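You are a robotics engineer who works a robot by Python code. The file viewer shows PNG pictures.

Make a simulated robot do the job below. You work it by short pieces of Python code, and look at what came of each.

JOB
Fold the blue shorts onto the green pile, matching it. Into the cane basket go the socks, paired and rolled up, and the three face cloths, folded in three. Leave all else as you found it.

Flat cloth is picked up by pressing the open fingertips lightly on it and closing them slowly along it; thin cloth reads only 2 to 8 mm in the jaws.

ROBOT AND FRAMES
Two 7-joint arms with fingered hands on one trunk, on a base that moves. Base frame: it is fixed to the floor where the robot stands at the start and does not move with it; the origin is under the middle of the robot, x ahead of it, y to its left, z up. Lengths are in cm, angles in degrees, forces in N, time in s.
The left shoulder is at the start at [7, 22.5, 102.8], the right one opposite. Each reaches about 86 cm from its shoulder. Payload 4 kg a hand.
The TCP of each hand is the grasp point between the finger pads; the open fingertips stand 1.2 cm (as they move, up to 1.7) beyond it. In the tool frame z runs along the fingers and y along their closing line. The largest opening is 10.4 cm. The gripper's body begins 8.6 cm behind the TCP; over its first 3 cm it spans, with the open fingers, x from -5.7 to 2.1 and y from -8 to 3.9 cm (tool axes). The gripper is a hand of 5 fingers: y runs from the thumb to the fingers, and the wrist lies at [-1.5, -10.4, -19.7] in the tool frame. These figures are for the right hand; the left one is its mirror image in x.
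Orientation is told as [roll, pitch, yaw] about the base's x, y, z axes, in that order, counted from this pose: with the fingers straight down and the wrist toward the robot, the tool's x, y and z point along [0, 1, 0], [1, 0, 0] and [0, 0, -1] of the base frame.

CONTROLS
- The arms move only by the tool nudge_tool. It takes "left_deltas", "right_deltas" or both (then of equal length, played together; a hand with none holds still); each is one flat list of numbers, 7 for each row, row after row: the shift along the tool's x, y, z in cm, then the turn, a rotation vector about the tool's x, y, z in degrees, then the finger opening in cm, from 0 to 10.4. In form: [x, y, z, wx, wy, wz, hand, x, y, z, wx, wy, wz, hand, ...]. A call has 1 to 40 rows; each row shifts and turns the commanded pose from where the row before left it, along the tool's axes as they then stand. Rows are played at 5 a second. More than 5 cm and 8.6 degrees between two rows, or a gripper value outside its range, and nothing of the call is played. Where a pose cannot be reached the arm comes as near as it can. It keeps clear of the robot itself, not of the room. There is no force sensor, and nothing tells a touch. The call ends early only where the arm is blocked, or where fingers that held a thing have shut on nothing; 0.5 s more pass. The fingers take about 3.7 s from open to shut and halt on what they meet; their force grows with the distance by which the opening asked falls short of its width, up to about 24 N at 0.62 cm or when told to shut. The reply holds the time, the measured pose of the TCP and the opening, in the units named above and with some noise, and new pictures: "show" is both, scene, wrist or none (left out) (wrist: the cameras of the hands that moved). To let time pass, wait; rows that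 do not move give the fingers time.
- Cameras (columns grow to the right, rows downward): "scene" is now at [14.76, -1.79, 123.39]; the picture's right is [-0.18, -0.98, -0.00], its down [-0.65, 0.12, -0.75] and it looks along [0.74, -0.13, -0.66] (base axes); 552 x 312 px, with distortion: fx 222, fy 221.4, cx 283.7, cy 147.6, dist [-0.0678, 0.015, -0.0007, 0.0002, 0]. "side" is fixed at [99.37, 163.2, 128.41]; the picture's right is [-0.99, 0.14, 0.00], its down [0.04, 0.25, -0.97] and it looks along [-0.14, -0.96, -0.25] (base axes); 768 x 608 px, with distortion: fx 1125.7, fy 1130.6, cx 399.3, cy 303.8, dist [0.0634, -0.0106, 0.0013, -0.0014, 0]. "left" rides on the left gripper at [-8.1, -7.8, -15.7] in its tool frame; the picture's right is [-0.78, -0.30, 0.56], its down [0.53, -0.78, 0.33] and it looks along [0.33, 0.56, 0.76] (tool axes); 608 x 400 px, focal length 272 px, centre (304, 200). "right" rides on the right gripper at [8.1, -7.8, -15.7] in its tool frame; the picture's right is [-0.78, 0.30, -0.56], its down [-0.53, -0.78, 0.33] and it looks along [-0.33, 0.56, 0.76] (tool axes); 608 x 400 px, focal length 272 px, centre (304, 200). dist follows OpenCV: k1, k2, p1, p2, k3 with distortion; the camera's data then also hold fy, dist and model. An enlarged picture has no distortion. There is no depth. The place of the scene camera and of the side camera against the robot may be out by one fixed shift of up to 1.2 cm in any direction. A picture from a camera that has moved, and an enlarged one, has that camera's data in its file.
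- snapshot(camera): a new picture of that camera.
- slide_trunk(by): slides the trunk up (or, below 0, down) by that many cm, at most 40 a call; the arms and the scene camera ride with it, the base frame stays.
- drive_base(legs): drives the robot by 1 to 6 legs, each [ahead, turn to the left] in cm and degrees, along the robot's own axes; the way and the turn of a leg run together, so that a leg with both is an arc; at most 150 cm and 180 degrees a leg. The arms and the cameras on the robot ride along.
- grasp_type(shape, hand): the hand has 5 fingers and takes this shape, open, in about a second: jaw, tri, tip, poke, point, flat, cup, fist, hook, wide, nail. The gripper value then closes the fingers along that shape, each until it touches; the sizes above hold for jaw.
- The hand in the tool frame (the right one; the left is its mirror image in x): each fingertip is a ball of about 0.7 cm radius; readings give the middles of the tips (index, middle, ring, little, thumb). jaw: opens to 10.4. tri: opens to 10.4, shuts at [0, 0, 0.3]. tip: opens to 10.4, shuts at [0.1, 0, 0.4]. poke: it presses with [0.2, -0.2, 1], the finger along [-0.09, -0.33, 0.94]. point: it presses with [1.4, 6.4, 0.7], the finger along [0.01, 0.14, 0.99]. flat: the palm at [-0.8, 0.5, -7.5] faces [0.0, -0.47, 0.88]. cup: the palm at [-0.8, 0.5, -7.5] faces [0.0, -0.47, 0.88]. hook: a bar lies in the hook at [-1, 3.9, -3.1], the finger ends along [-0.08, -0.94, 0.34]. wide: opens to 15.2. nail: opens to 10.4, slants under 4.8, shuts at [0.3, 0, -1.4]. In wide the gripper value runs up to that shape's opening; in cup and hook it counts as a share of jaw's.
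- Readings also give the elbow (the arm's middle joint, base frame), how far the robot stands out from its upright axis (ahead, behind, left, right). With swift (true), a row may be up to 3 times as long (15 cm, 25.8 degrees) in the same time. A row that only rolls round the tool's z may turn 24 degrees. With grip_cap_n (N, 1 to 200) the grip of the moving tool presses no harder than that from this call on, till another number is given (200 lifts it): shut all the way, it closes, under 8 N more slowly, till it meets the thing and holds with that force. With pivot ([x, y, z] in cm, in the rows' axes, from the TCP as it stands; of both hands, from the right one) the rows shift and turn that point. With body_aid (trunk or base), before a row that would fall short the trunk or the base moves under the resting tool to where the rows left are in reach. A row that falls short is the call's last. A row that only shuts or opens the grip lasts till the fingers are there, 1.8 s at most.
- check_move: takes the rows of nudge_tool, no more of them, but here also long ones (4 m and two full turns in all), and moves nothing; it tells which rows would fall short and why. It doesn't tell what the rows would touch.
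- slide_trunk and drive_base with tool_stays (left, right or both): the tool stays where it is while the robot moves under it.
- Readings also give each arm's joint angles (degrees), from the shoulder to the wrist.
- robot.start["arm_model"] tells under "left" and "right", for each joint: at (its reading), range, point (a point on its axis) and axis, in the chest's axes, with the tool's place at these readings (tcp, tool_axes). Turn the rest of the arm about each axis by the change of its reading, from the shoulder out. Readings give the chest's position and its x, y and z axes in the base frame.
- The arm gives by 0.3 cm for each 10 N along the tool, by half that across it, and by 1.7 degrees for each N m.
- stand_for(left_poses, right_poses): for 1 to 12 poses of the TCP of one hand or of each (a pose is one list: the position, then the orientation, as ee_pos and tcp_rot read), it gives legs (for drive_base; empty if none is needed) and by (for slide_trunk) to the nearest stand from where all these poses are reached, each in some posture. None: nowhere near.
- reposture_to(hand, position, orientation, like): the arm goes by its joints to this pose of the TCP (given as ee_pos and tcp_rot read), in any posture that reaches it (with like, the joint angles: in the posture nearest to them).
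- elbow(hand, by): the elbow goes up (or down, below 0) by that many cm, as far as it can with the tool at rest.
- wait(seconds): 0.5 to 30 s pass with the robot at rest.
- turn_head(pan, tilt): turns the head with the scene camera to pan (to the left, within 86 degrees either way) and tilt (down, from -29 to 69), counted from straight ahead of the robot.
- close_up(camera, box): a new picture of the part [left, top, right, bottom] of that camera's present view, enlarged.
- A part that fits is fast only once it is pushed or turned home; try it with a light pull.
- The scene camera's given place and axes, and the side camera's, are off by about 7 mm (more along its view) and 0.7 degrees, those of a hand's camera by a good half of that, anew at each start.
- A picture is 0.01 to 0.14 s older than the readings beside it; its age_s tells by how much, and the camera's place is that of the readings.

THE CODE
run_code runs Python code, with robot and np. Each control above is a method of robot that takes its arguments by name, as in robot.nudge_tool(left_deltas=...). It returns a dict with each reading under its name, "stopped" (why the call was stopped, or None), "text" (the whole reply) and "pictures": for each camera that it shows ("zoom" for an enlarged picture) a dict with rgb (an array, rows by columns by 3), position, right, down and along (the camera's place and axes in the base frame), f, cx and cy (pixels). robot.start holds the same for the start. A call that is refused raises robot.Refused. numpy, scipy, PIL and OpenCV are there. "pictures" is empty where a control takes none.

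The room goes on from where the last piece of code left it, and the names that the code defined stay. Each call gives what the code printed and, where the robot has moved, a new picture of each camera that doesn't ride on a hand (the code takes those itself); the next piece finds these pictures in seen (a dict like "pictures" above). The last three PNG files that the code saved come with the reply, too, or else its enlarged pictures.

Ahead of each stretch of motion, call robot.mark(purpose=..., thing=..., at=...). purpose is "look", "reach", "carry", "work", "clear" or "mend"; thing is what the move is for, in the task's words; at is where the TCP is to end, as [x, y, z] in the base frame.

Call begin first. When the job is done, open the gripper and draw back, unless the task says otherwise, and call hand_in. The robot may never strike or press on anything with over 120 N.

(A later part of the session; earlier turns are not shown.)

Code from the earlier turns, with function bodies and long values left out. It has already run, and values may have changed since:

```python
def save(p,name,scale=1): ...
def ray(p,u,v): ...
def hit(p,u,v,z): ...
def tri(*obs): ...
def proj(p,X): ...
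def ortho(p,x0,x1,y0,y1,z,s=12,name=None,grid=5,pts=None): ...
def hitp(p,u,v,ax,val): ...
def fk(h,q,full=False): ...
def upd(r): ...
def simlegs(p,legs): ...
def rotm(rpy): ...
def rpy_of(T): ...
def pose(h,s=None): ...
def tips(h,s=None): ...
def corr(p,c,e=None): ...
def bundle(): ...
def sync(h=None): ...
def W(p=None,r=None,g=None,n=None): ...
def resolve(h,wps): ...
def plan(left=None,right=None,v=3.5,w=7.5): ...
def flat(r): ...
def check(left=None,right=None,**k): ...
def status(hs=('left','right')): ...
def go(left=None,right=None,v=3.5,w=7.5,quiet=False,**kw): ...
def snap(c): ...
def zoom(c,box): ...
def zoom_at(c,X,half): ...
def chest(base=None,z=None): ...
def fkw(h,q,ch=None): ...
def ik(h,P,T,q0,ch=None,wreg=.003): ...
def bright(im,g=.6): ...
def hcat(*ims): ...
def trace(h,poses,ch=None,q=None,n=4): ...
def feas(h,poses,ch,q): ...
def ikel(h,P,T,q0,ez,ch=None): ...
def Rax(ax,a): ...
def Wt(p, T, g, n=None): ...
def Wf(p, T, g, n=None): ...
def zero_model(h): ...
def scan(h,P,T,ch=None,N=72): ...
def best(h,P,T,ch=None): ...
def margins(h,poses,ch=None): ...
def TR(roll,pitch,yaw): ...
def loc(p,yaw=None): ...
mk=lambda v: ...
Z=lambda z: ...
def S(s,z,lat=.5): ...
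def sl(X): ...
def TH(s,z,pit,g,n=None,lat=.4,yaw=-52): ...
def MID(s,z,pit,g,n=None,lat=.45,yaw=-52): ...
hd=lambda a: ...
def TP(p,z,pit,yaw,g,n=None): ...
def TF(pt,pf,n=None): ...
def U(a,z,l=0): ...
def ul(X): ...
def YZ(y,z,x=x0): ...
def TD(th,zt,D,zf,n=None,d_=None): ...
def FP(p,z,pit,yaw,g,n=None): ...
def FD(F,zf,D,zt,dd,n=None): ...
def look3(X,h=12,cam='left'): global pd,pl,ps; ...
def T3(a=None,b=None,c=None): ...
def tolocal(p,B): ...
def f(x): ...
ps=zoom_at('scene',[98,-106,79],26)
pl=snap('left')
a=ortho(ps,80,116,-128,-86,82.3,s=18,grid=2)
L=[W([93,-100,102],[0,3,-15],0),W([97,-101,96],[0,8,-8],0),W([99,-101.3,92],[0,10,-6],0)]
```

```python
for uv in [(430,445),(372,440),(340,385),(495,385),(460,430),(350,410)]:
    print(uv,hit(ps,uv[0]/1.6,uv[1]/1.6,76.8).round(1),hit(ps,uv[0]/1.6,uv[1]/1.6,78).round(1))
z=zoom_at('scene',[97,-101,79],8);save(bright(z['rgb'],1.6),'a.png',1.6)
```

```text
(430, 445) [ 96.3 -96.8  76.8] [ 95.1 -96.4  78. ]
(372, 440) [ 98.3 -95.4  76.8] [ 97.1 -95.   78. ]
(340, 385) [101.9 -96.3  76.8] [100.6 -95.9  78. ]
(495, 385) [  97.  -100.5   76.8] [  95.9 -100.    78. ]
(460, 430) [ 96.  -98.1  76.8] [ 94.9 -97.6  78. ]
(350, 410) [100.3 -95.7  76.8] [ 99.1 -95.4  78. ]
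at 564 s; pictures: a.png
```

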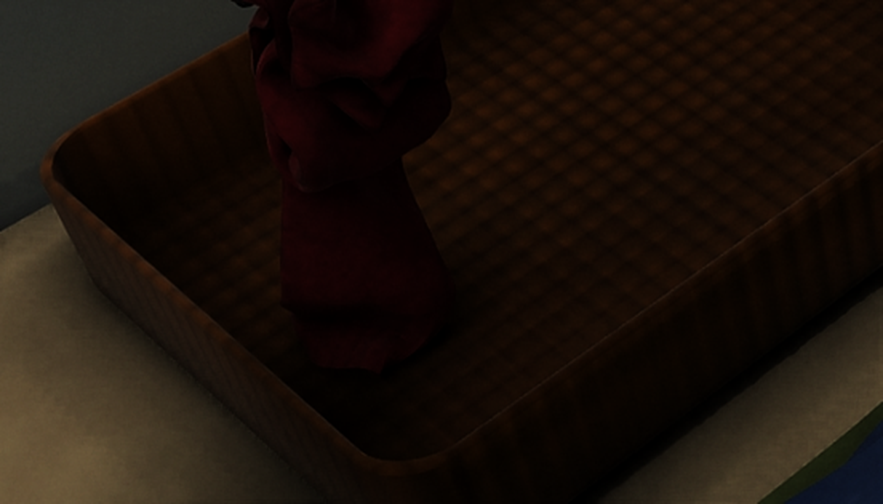

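```python
L=[W([102.5,-102.2,88],[0,10,-6],0),W([104.5,-102.2,83.8],[0,3,-8],0)]
check(left=L,v=1.8,w=6)
go(left=L,v=1.8,w=6)
look3([100,-101,81],13,cam='left')
```

```text
6 rows: every row is in reach
left fingertips at the last pose, as now bent (base frame): [[105.7, -102.9, 83.4], [105.9, -101.2, 83.4], [105.8, -99.6, 83.8], [106.1, -98.0, 85.0], [103.5, -101.9, 83.7]]
left pos [ 104.52 -102.13   83.86] rot [0.0, 2.9, -7.9] w 1.32 err [0.02 0.07 0.06] 0.1 q [74.1, 27.9, -76.4, 52.6, 43.3, -72.8, 70.5] elb [84.2, -70.5, 106.7]
   tips [[-0.65, 1.29, 0.36], [1.09, 1.34, 0.44], [2.68, 0.81, -0.02], [4.27, 0.93, -1.18], [0.05, -0.94, 0.18]] low z [82.74 82.65 83.14 84.29 83.03]
t 566.4 base [33.42, -66.98, -49.1] chest z 114.44
at 566 s; pictures: scene, side, a.png, b.png, c.png
```

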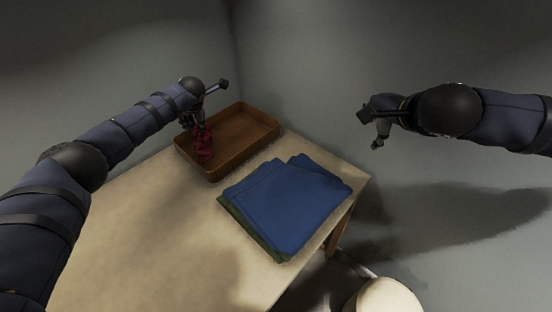

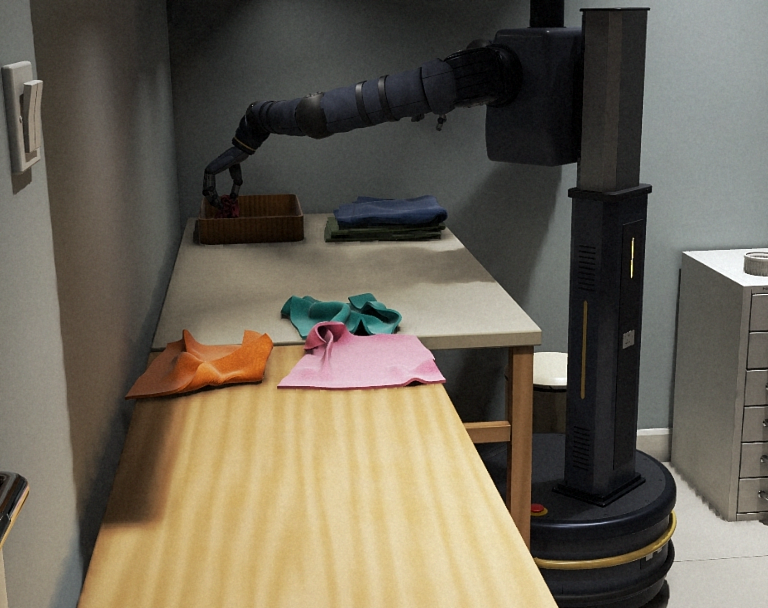

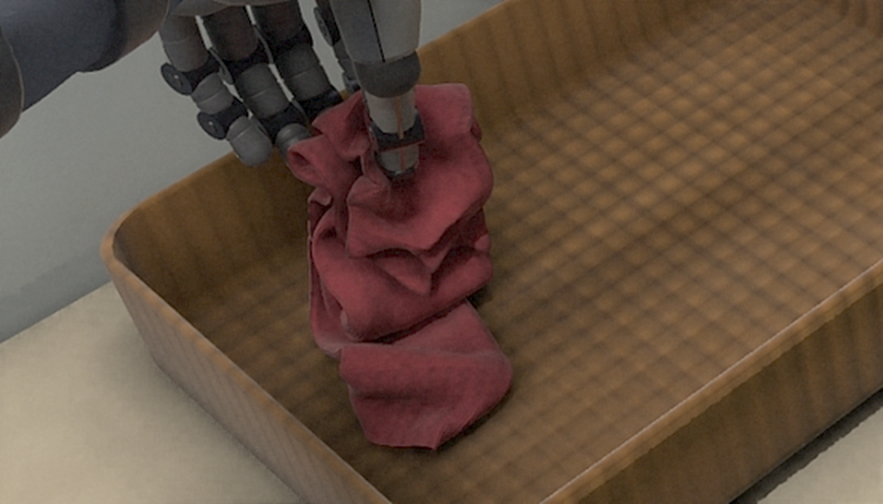

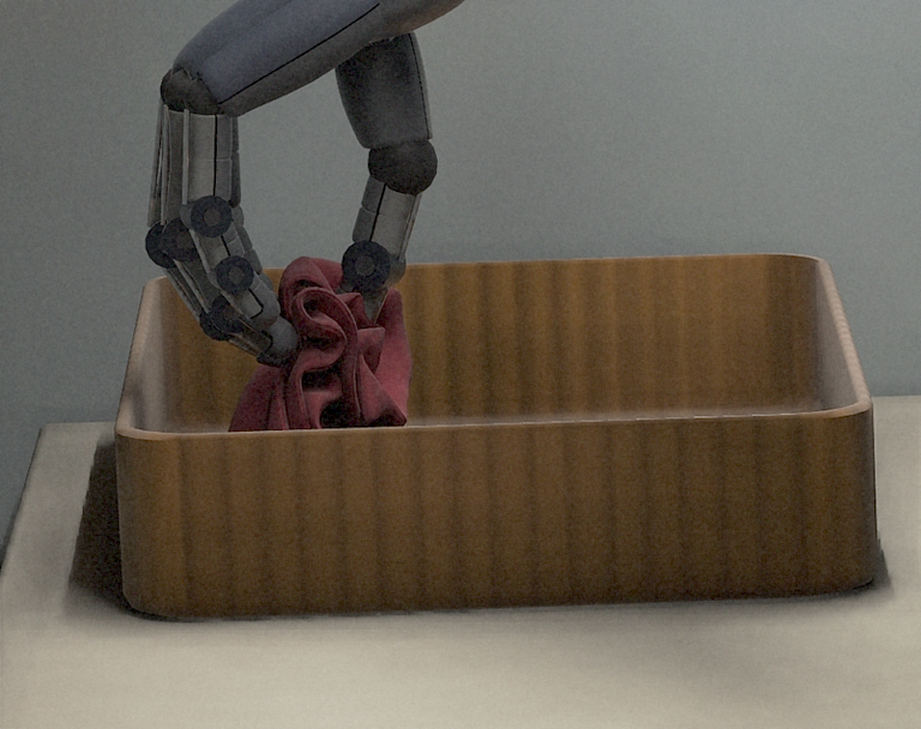

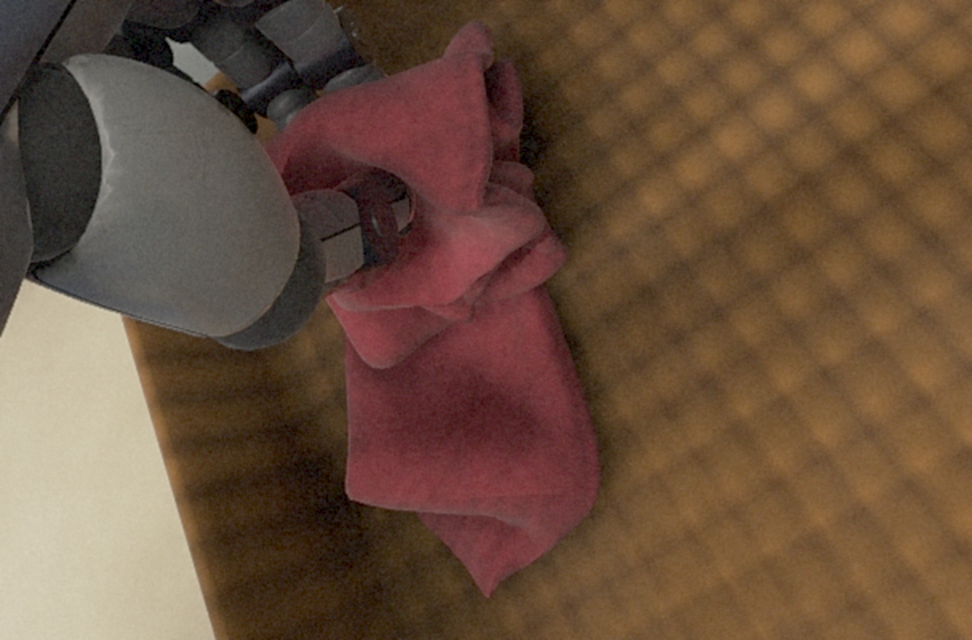

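```python
print('tip',T3(a=(432,447),c=(488,595)))
print('left corner',T3(a=(341,372),c=(348,495)))
print('right',T3(a=(511,378),c=(597,490)))
print('nose left',T3(a=(355,340),c=(385,366)))
print('toe',T3(a=(430,295),c=(450,318)))
im1=ortho(pl,88,112,-112,-90,77.5,s=22,grid=2);im2=ortho(ps,88,112,-112,-90,77.5,s=22,grid=2)
save(bright(hcat([im1,im2])),'a.png',1)
```

```text
tip (array([ 96.62, -96.57,  76.92]), [0.05, 0.05])
left corner (array([ 99.84, -95.64,  79.46]), [0.08, 0.08])
right (array([  97.26, -100.49,   76.97]), [0.09, 0.09])
nose left (array([102.22, -97.37,  78.14]), [0.05, 0.05])
toe (array([ 101.82, -100.23,   78.75]), [0.37, 0.37])
Traceback (most recent call last):
  File "code201", line 7, in <module>
    save(bright(hcat([im1,im2])),'a.png',1)
                ~~~~^^^^^^^^^^^
  File "code15", line 3, in hcat
    H=max(i.shape[0] for i in ims);return np.hstack([np.pad(i,((0,H-i.shape[0]),(0,4),(0,0))) for i in ims])
  File "code15", line 3, in <genexpr>
    H=max(i.shape[0] for i in ims);return np.hstack([np.pad(i,((0,H-i.shape[0]),(0,4),(0,0))) for i in ims])
          ^^^^^^^
AttributeError: 'list' object has no attribute 'shape'
at 566 s; pictures: none, as the robot has not moved
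```

```python
save(bright(hcat(im1,im2)),'a.png',1)
```

```text
at 566 s; pictures: a.png
```

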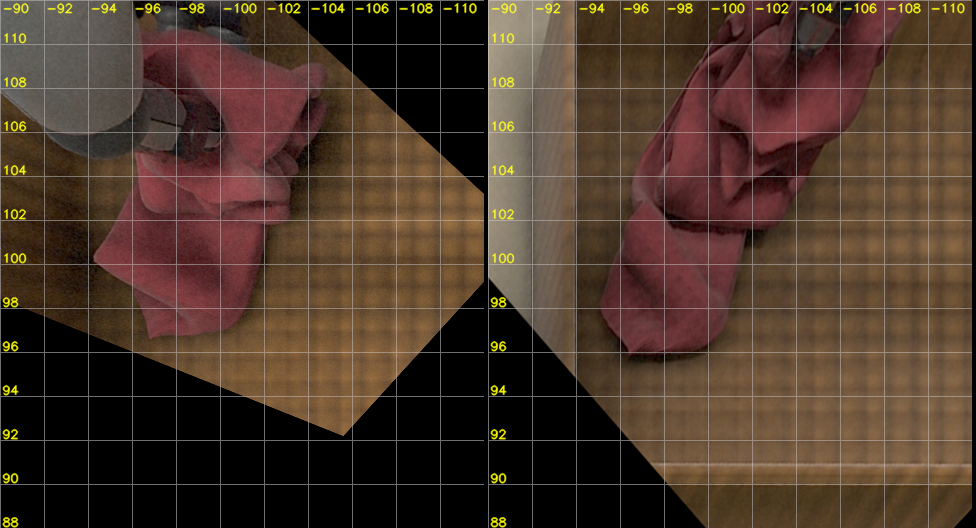

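```python
robot.mark(purpose='work',thing='socks',at=[99.3,-99.8,80])
L=[W([102.5,-101.2,83.0],[0,-12,-10],0),W([100.6,-100.3,81.6],[0,-23,-12],0),W([99.5,-99.8,80.1],[0,-30,-12],0)]
check(left=L,v=1.2,w=6)
go(left=L,v=1.2,w=6)
look3([99,-100,80],11,cam='left')
```

```text
8 rows: every row is in reach
left fingertips at the last pose, as now bent (base frame): [[100.7, -100.6, 80.4], [101.0, -99.0, 80.5], [100.8, -97.3, 80.6], [100.6, -95.6, 81.7], [98.8, -99.5, 79.5]]
left pos [ 99.49 -99.71  80.15] rot [0.0, -30.1, -11.9] w 1.16 err [-0.01  0.09  0.05] 0.1 q [63.8, 35.4, -90.4, 83.2, 1.5, -81.4, 105.7] elb [84.5, -65.1, 102.0]
   tips [[-0.65, 1.29, 0.36], [1.09, 1.34, 0.44], [2.76, 0.82, 0.01], [4.27, 0.93, -1.18], [0.04, -0.91, 0.21]] low z [79.79 79.74 79.85 80.94 78.81]
t 568.5 base [33.42, -66.98, -49.1] chest z 114.42
at 569 s; pictures: scene, side, a.png, b.png, c.png
```

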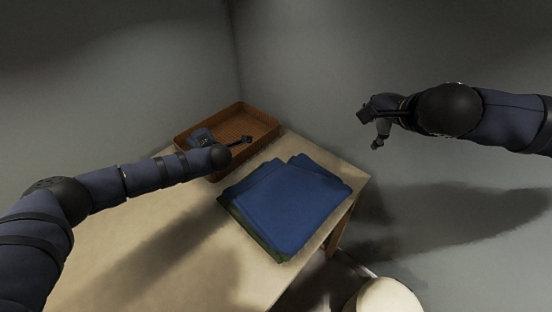

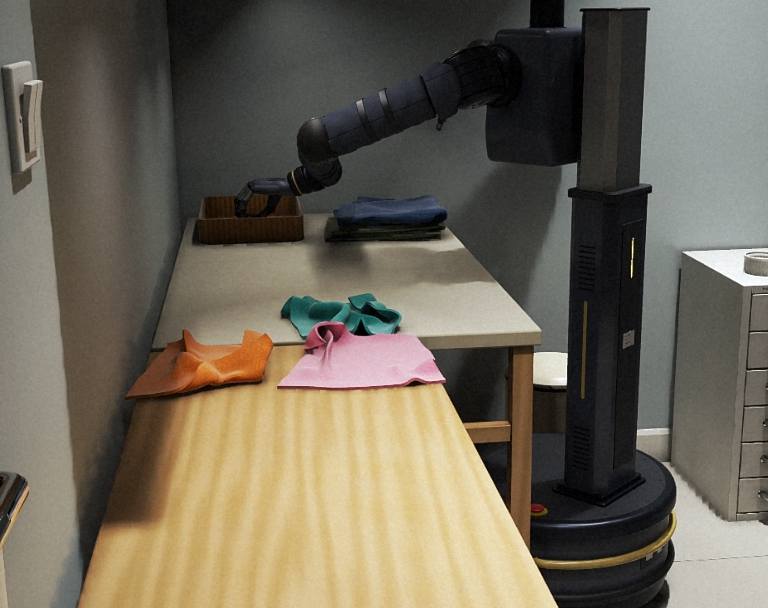

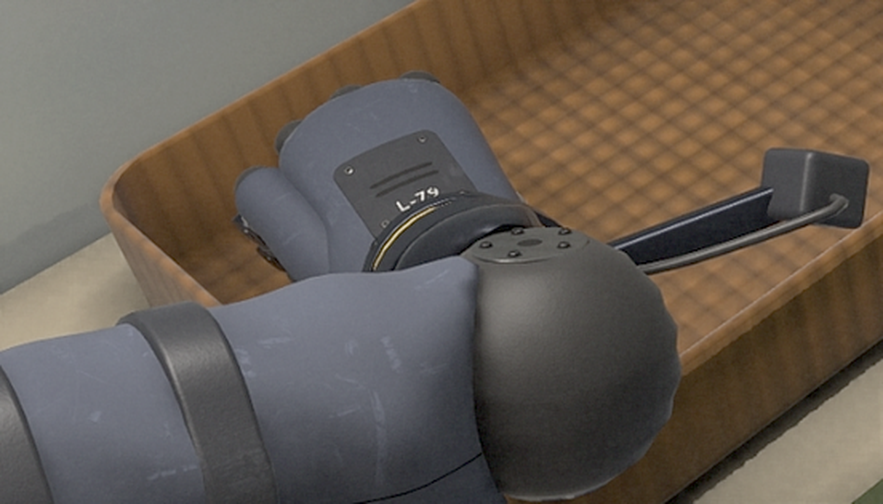

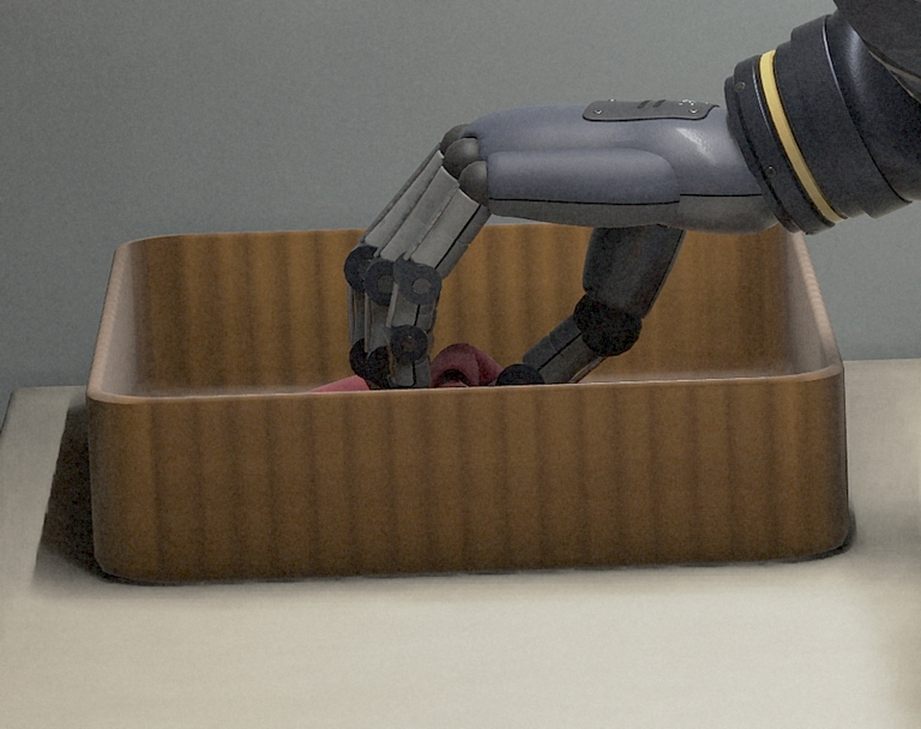

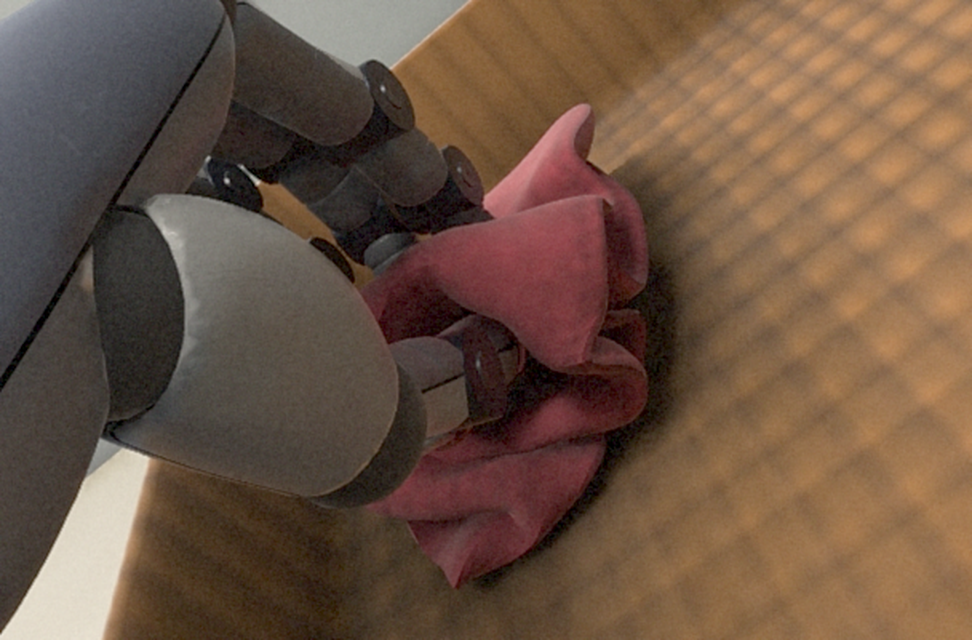

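```python
dd=np.array([np.cos(np.radians(-12)),np.sin(np.radians(-12))])
L=[W([98.2,-99.4,79.8],[0,-38,-12],0,2)]
go(left=L,v=1.2,w=6,quiet=True)
F=[99.3,-99.65]
robot.mark(purpose='clear',thing='socks',at=[96.6,-99.1,79.6])
L=[FD(F,80.2,2.8,78.9,dd,3),FD([98.9,-99.55],79.8,4.6,78.9,dd,4)]
go(left=L,v=1.2,w=6,grip_cap_n=200)
look3([98,-100,80],11,cam='left')
```

```text
left pos [ 96.55 -99.06  79.72] rot [0.1, -10.8, -11.9] w 3.1 err [-0.03 -0.    0.03] 0.3 q [65.7, 37.5, -83.9, 85.2, 22.9, -79.7, 94.5] elb [85.2, -64.3, 103.3]
   tips [[-0.6, 2.34, 0.38], [1.06, 2.44, 0.44], [2.67, 2.35, 0.0], [4.25, 2.63, -1.25], [0.0, -2.38, 0.28]] low z [79.08 79.05 79.46 80.75 78.3 ]
t 572.3 base [33.42, -66.98, -49.1] chest z 114.36
at 572 s; pictures: scene, side, a.png, b.png, c.png
```

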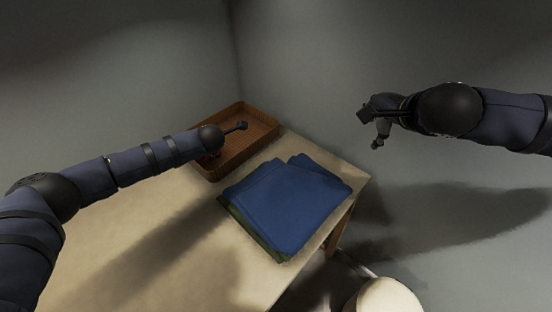

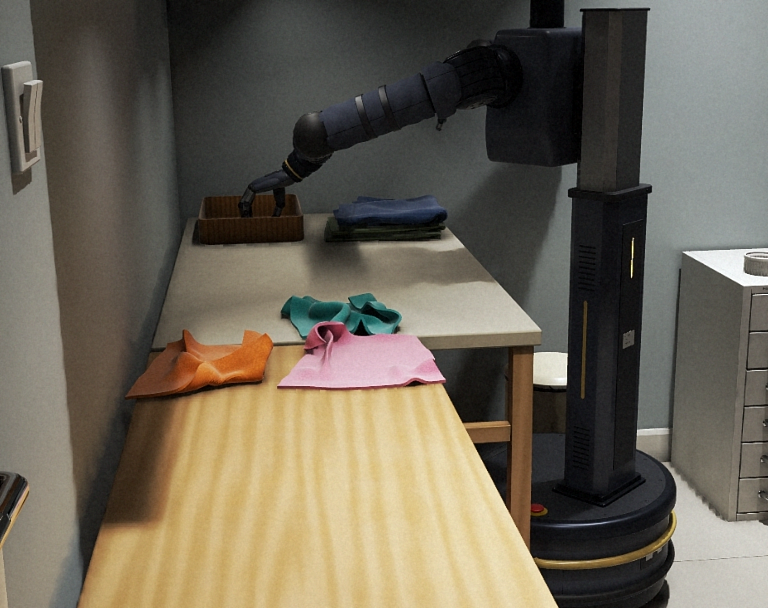

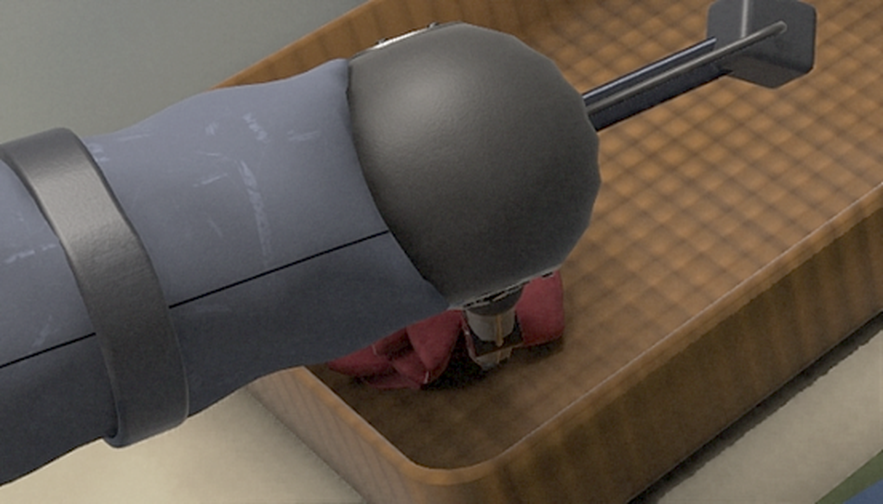

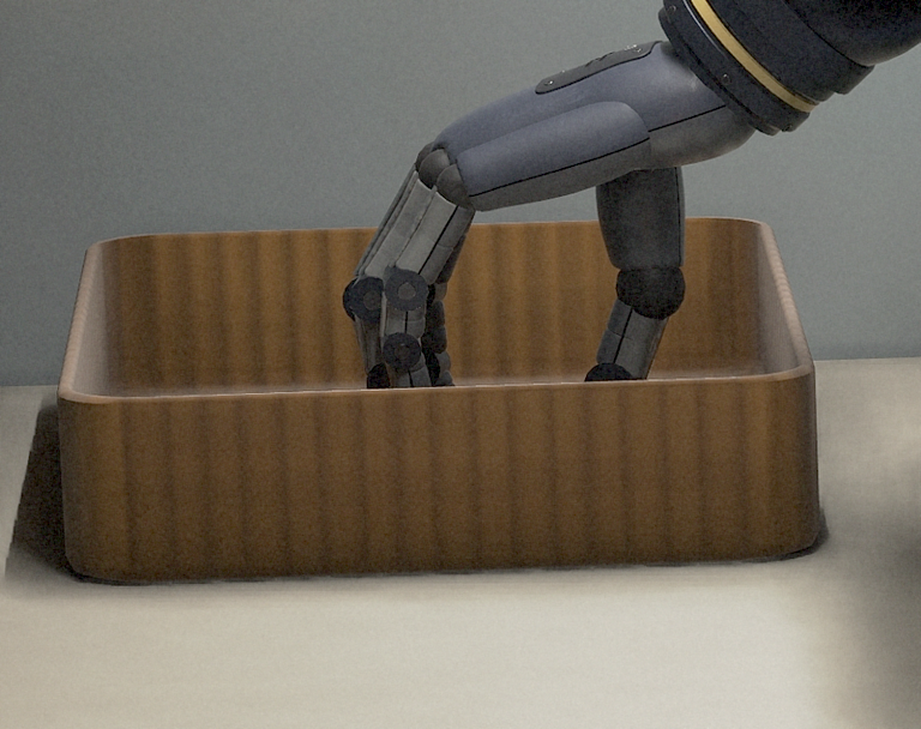

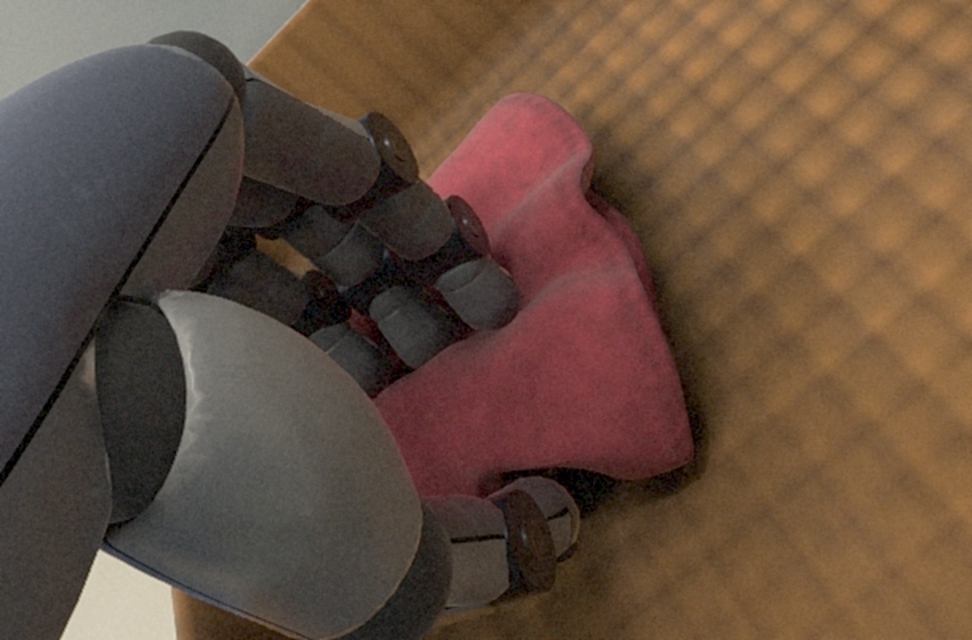

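```python
L=[FD([98.9,-99.55],80.4,5.6,80.0,dd,3),W([96.5,-99.1,84],[0,-3,-12],5.0,3),W([96.5,-99.1,90],[0,0,-14],6.5,3)]
go(left=L,v=2,w=6)
look3([99,-100,79],11,cam='left')
```

```text
left pos [ 96.46 -99.11  90.07] rot [-0.2, 0.0, -14.1] w 6.5 err [-0.04 -0.01  0.07] 0.2 q [75.5, 40.2, -76.0, 86.4, 42.4, -86.4, 79.3] elb [86.6, -64.0, 108.2]
   tips [[-0.63, 3.96, 0.36], [1.09, 3.88, 0.41], [2.82, 4.04, 0.12], [4.34, 4.21, -1.3], [0.01, -4.03, 0.27]] low z [89.01 88.96 89.24 90.65 89.1 ]
t 574.8 base [33.42, -66.98, -49.1] chest z 114.39
at 575 s; pictures: scene, side, a.png, b.png, c.png
```

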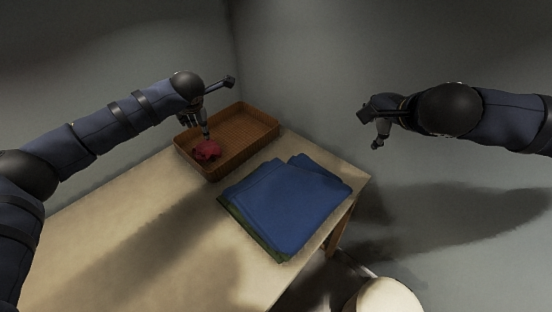

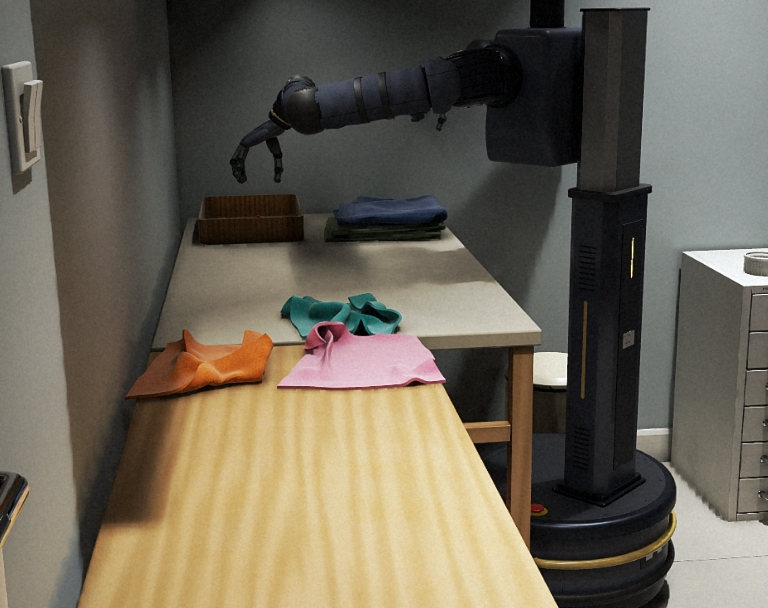

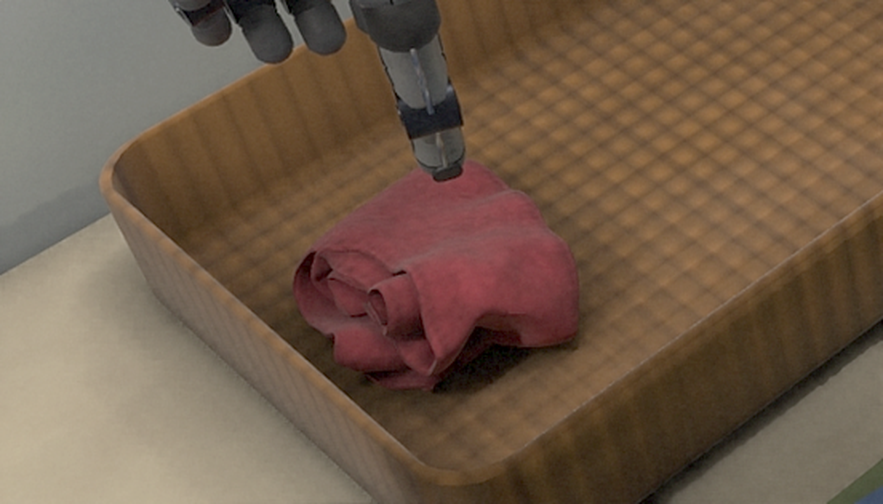

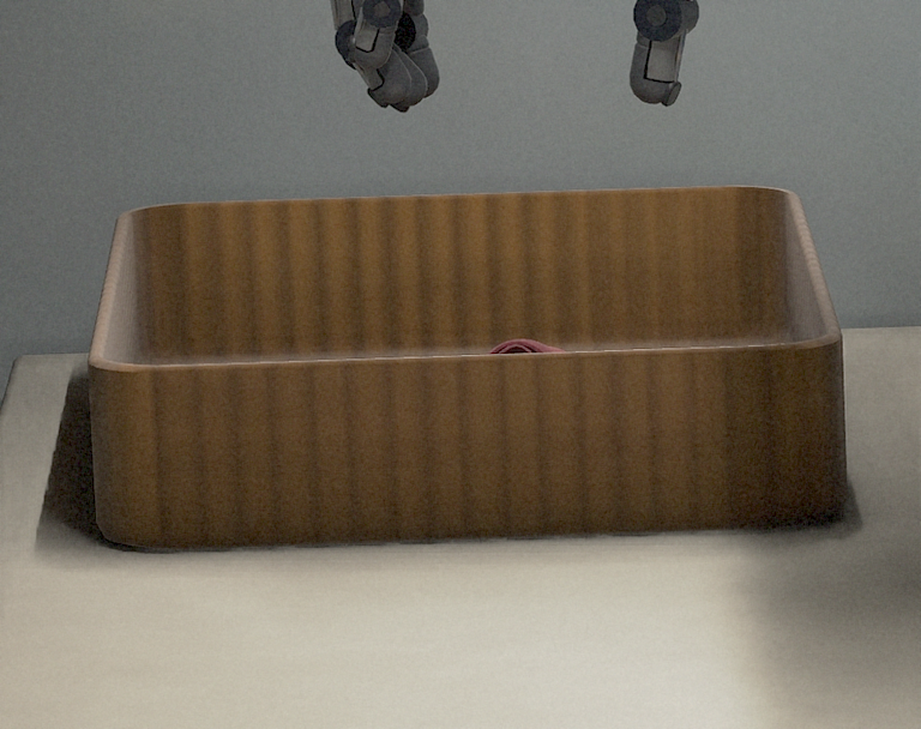

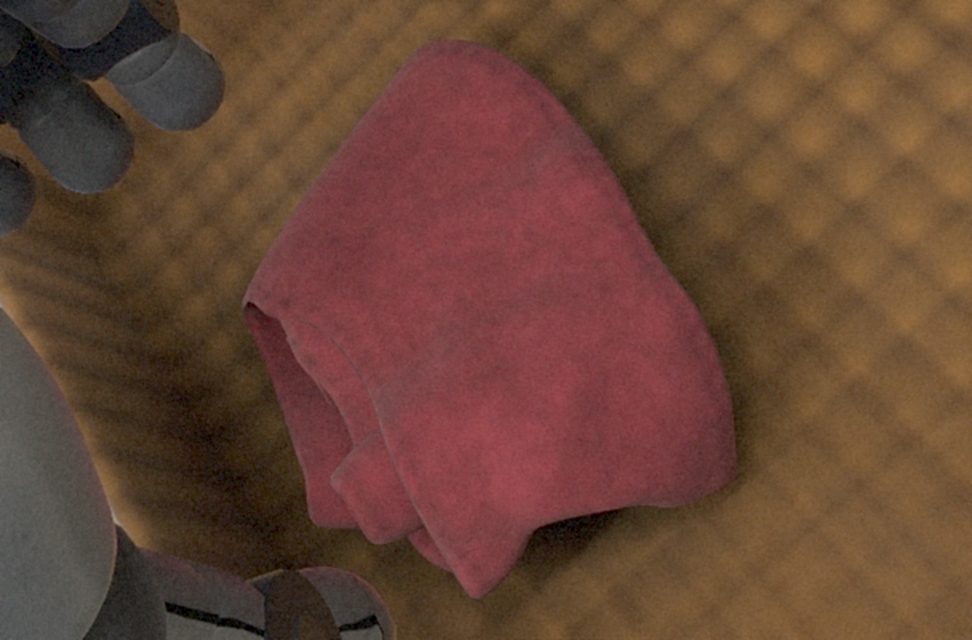

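```python
print('near tip',T3(a=(437,372),c=(478,597)))
print('near right',T3(a=(575,340),c=(730,482)))
print('far left',T3(a=(300,262),c=(247,302)))
pl0=snap('left');ps1=zoom_at('scene',[98,-108,79],22)
im1=ortho(pl0,84,114,-128,-88,78.5,s=14,grid=2);im2=ortho(ps1,84,114,-128,-88,78.5,s=14,grid=2)
save(bright(hcat(im1,im2)),'a.png',1)
im1=ortho(pl0,84,114,-128,-88,76.6,s=14,grid=2);im2=ortho(pl0,84,114,-128,-88,82.3,s=14,grid=2)
save(bright(hcat(im1,im2)),'b.png',1)
save(bright(pl0['rgb']),'c.png',1.6)
```

```text
near tip (array([ 95.44, -96.41,  78.36]), [0.07, 0.07])
near right (array([  94.42, -101.23,   76.74]), [0.11, 0.11])
far left (array([103.35, -96.09,  78.88]), [0.02, 0.02])
at 575 s; pictures: a.png, b.png, c.png
```

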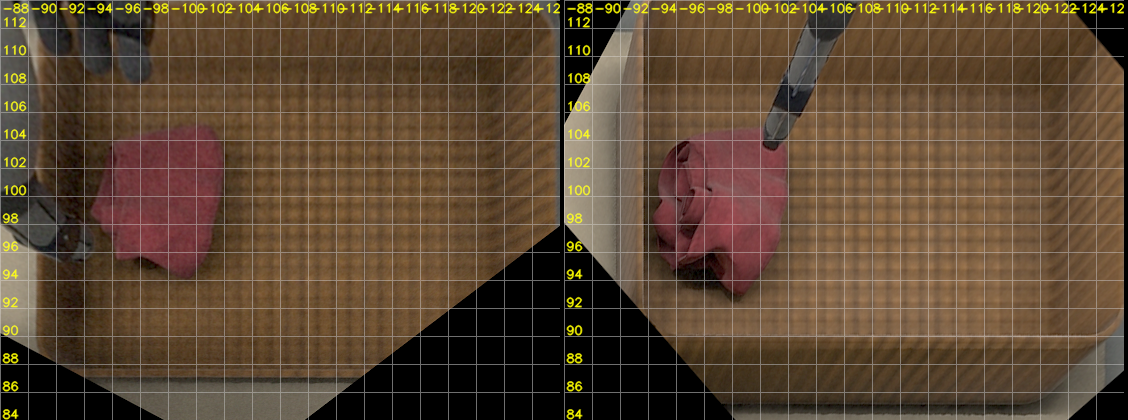

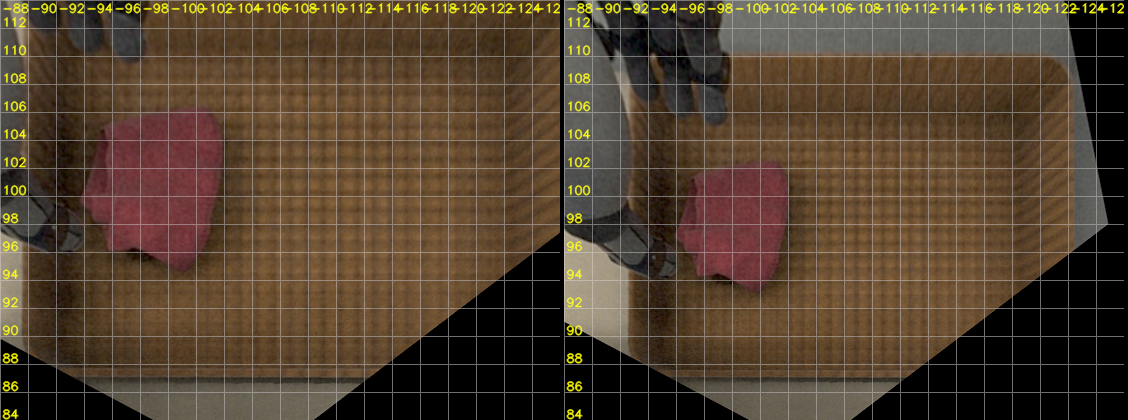

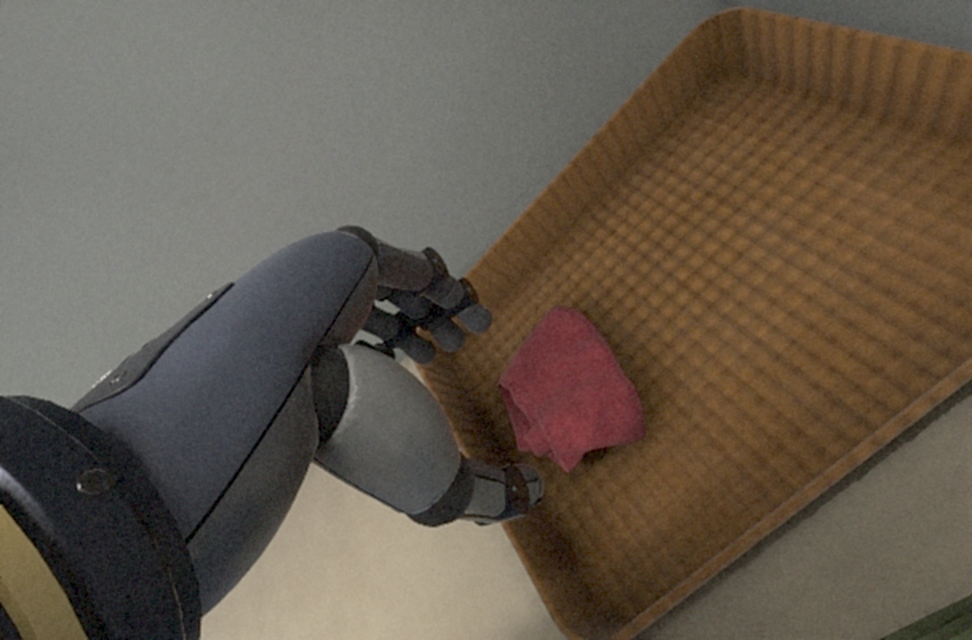

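```python
robot.mark(purpose='carry',thing='socks',at=[93.8,-99.5,78.3])
a=np.radians(-7);dd=np.array([np.cos(a),np.sin(a)])
def TFD(th,D,zt=77.9,zf=77.9,n=None): return TF([th[0],th[1],zt],[th[0]+dd[0]*D,th[1]+dd[1]*D,zf],n)
L=[TFD([94.3,-99.1],11.85,84.5,84.5,7),TFD([94.3,-99.1],11.85,n=4),TFD([94.3,-99.1],9.4,n=5),TFD([89.8,-99.0],8.8,n=5),TFD([89.8,-99.0],8.1,n=2)]
check(left=L)
go(left=L[:2],v=2,w=6)
look3([99,-100,79],11,cam='left')
```

```text
23 rows: every row is in reach
left fingertips at the last pose, as now bent (base frame): [[97.6, -100.5, 77.9], [97.8, -98.9, 77.9], [98.1, -97.2, 78.2], [98.5, -95.7, 79.5], [89.8, -99.0, 78.0]]
left pos [100.15 -99.83  78.27] rot [-0.2, -0.1, -7.2] w 10.39 err [-0.03 -0.01  0.02] 0.3 q [66.6, 33.1, -78.9, 68.0, 35.2, -74.3, 84.5] elb [84.5, -66.8, 103.5]
   tips [[-0.63, 5.77, 0.3], [1.09, 5.83, 0.47], [2.79, 5.95, 0.02], [4.13, 5.45, -1.81], [0.04, -5.87, 0.18]] low z [77.28 77.11 77.55 79.38 77.38]
t 577.5 base [33.42, -66.98, -49.1] chest z 114.5
at 578 s; pictures: scene, side, a.png, b.png, c.png
```

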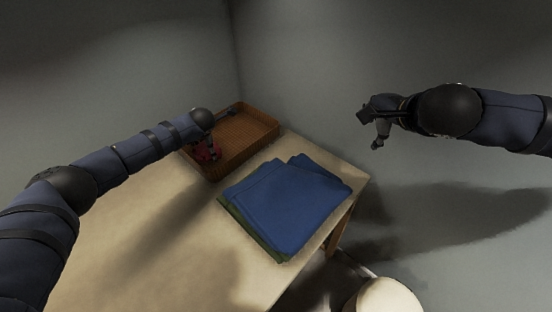

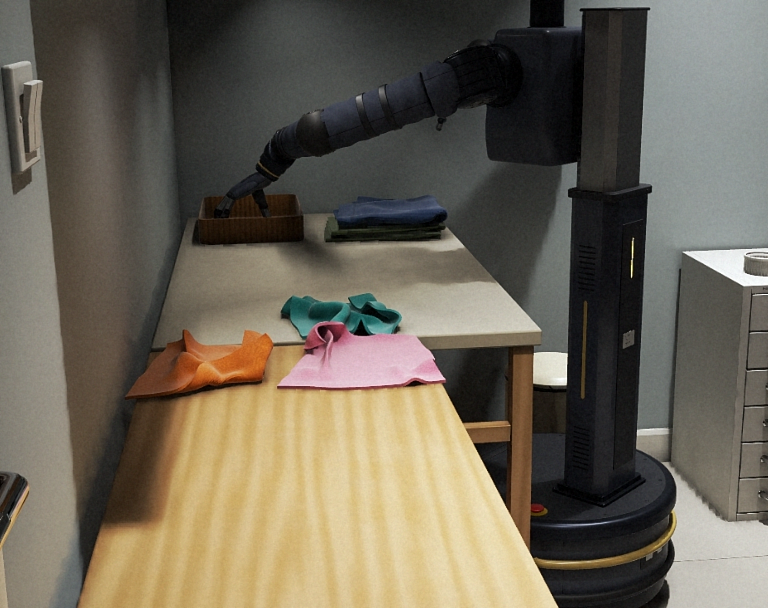

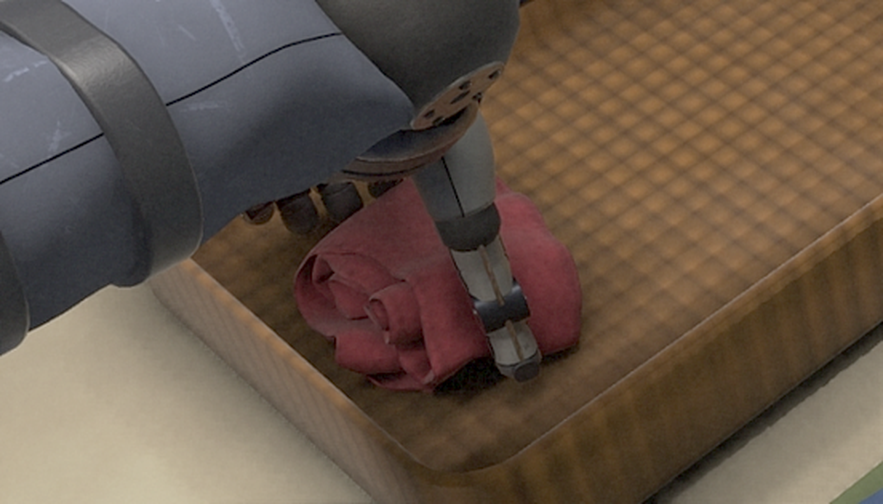

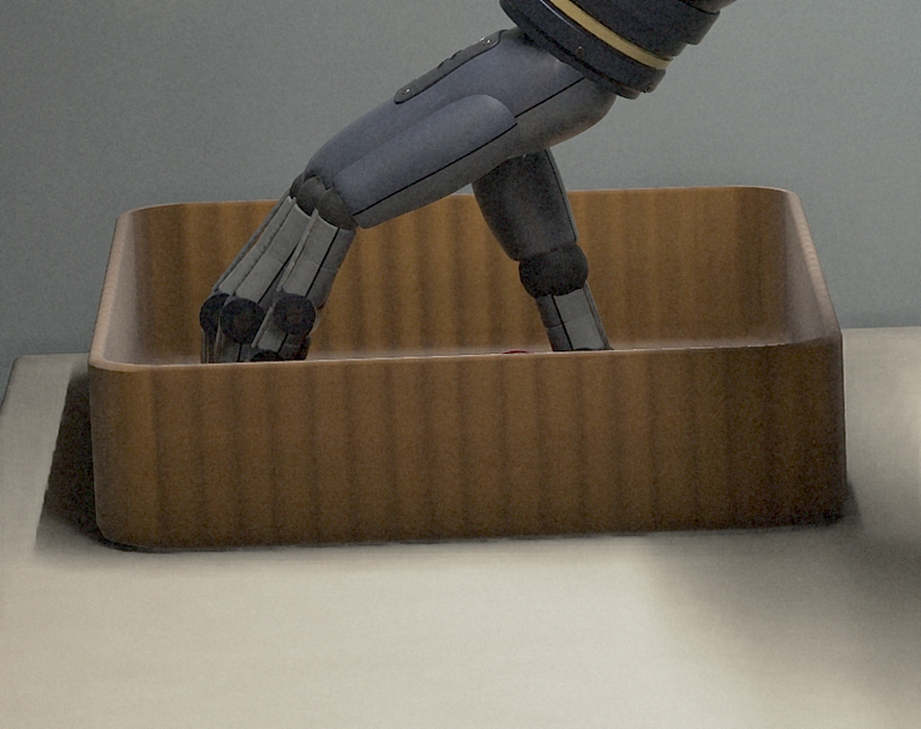

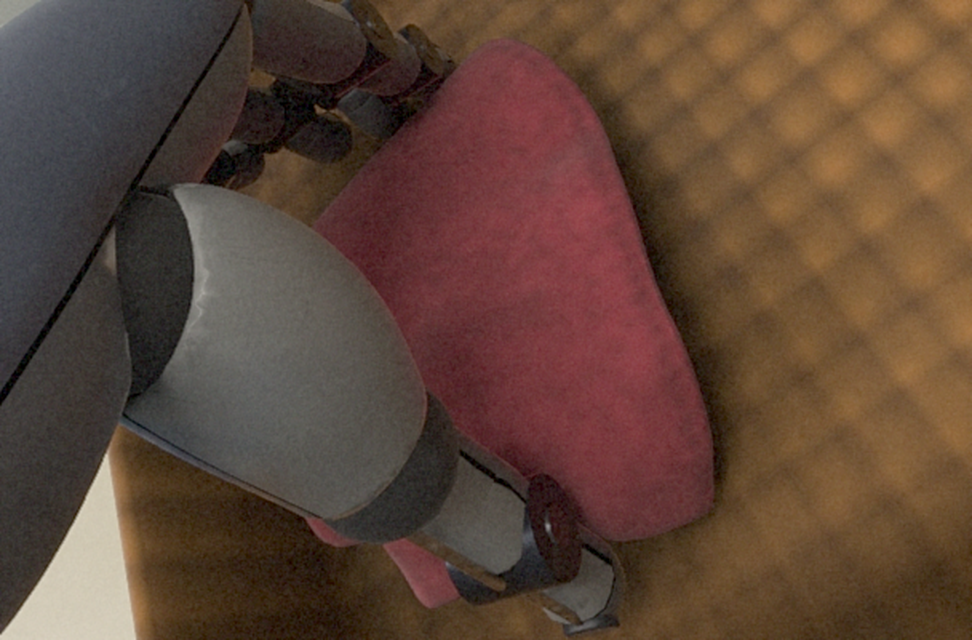

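```python
go(left=L[2:],v=2,w=6)
look3([95,-100,79],11,cam='left')
```

```text
left pos [ 93.82 -99.49  78.26] rot [-0.2, -0.1, -7.2] w 5.68 err [0.   0.   0.01] 0.3 q [65.7, 34.4, -81.2, 81.2, 33.5, -82.4, 93.7] elb [84.6, -66.0, 103.0]
   tips [[-0.61, 3.58, 0.42], [1.14, 3.83, 0.41], [2.81, 3.49, 0.0], [4.07, 3.39, -1.03], [0.07, -3.24, 0.33]] low z [77.15 77.15 77.56 78.58 77.22]
t 580.8 base [33.42, -66.98, -49.1] chest z 114.4
at 582 s; pictures: scene, side, a.png, b.png, c.png
```

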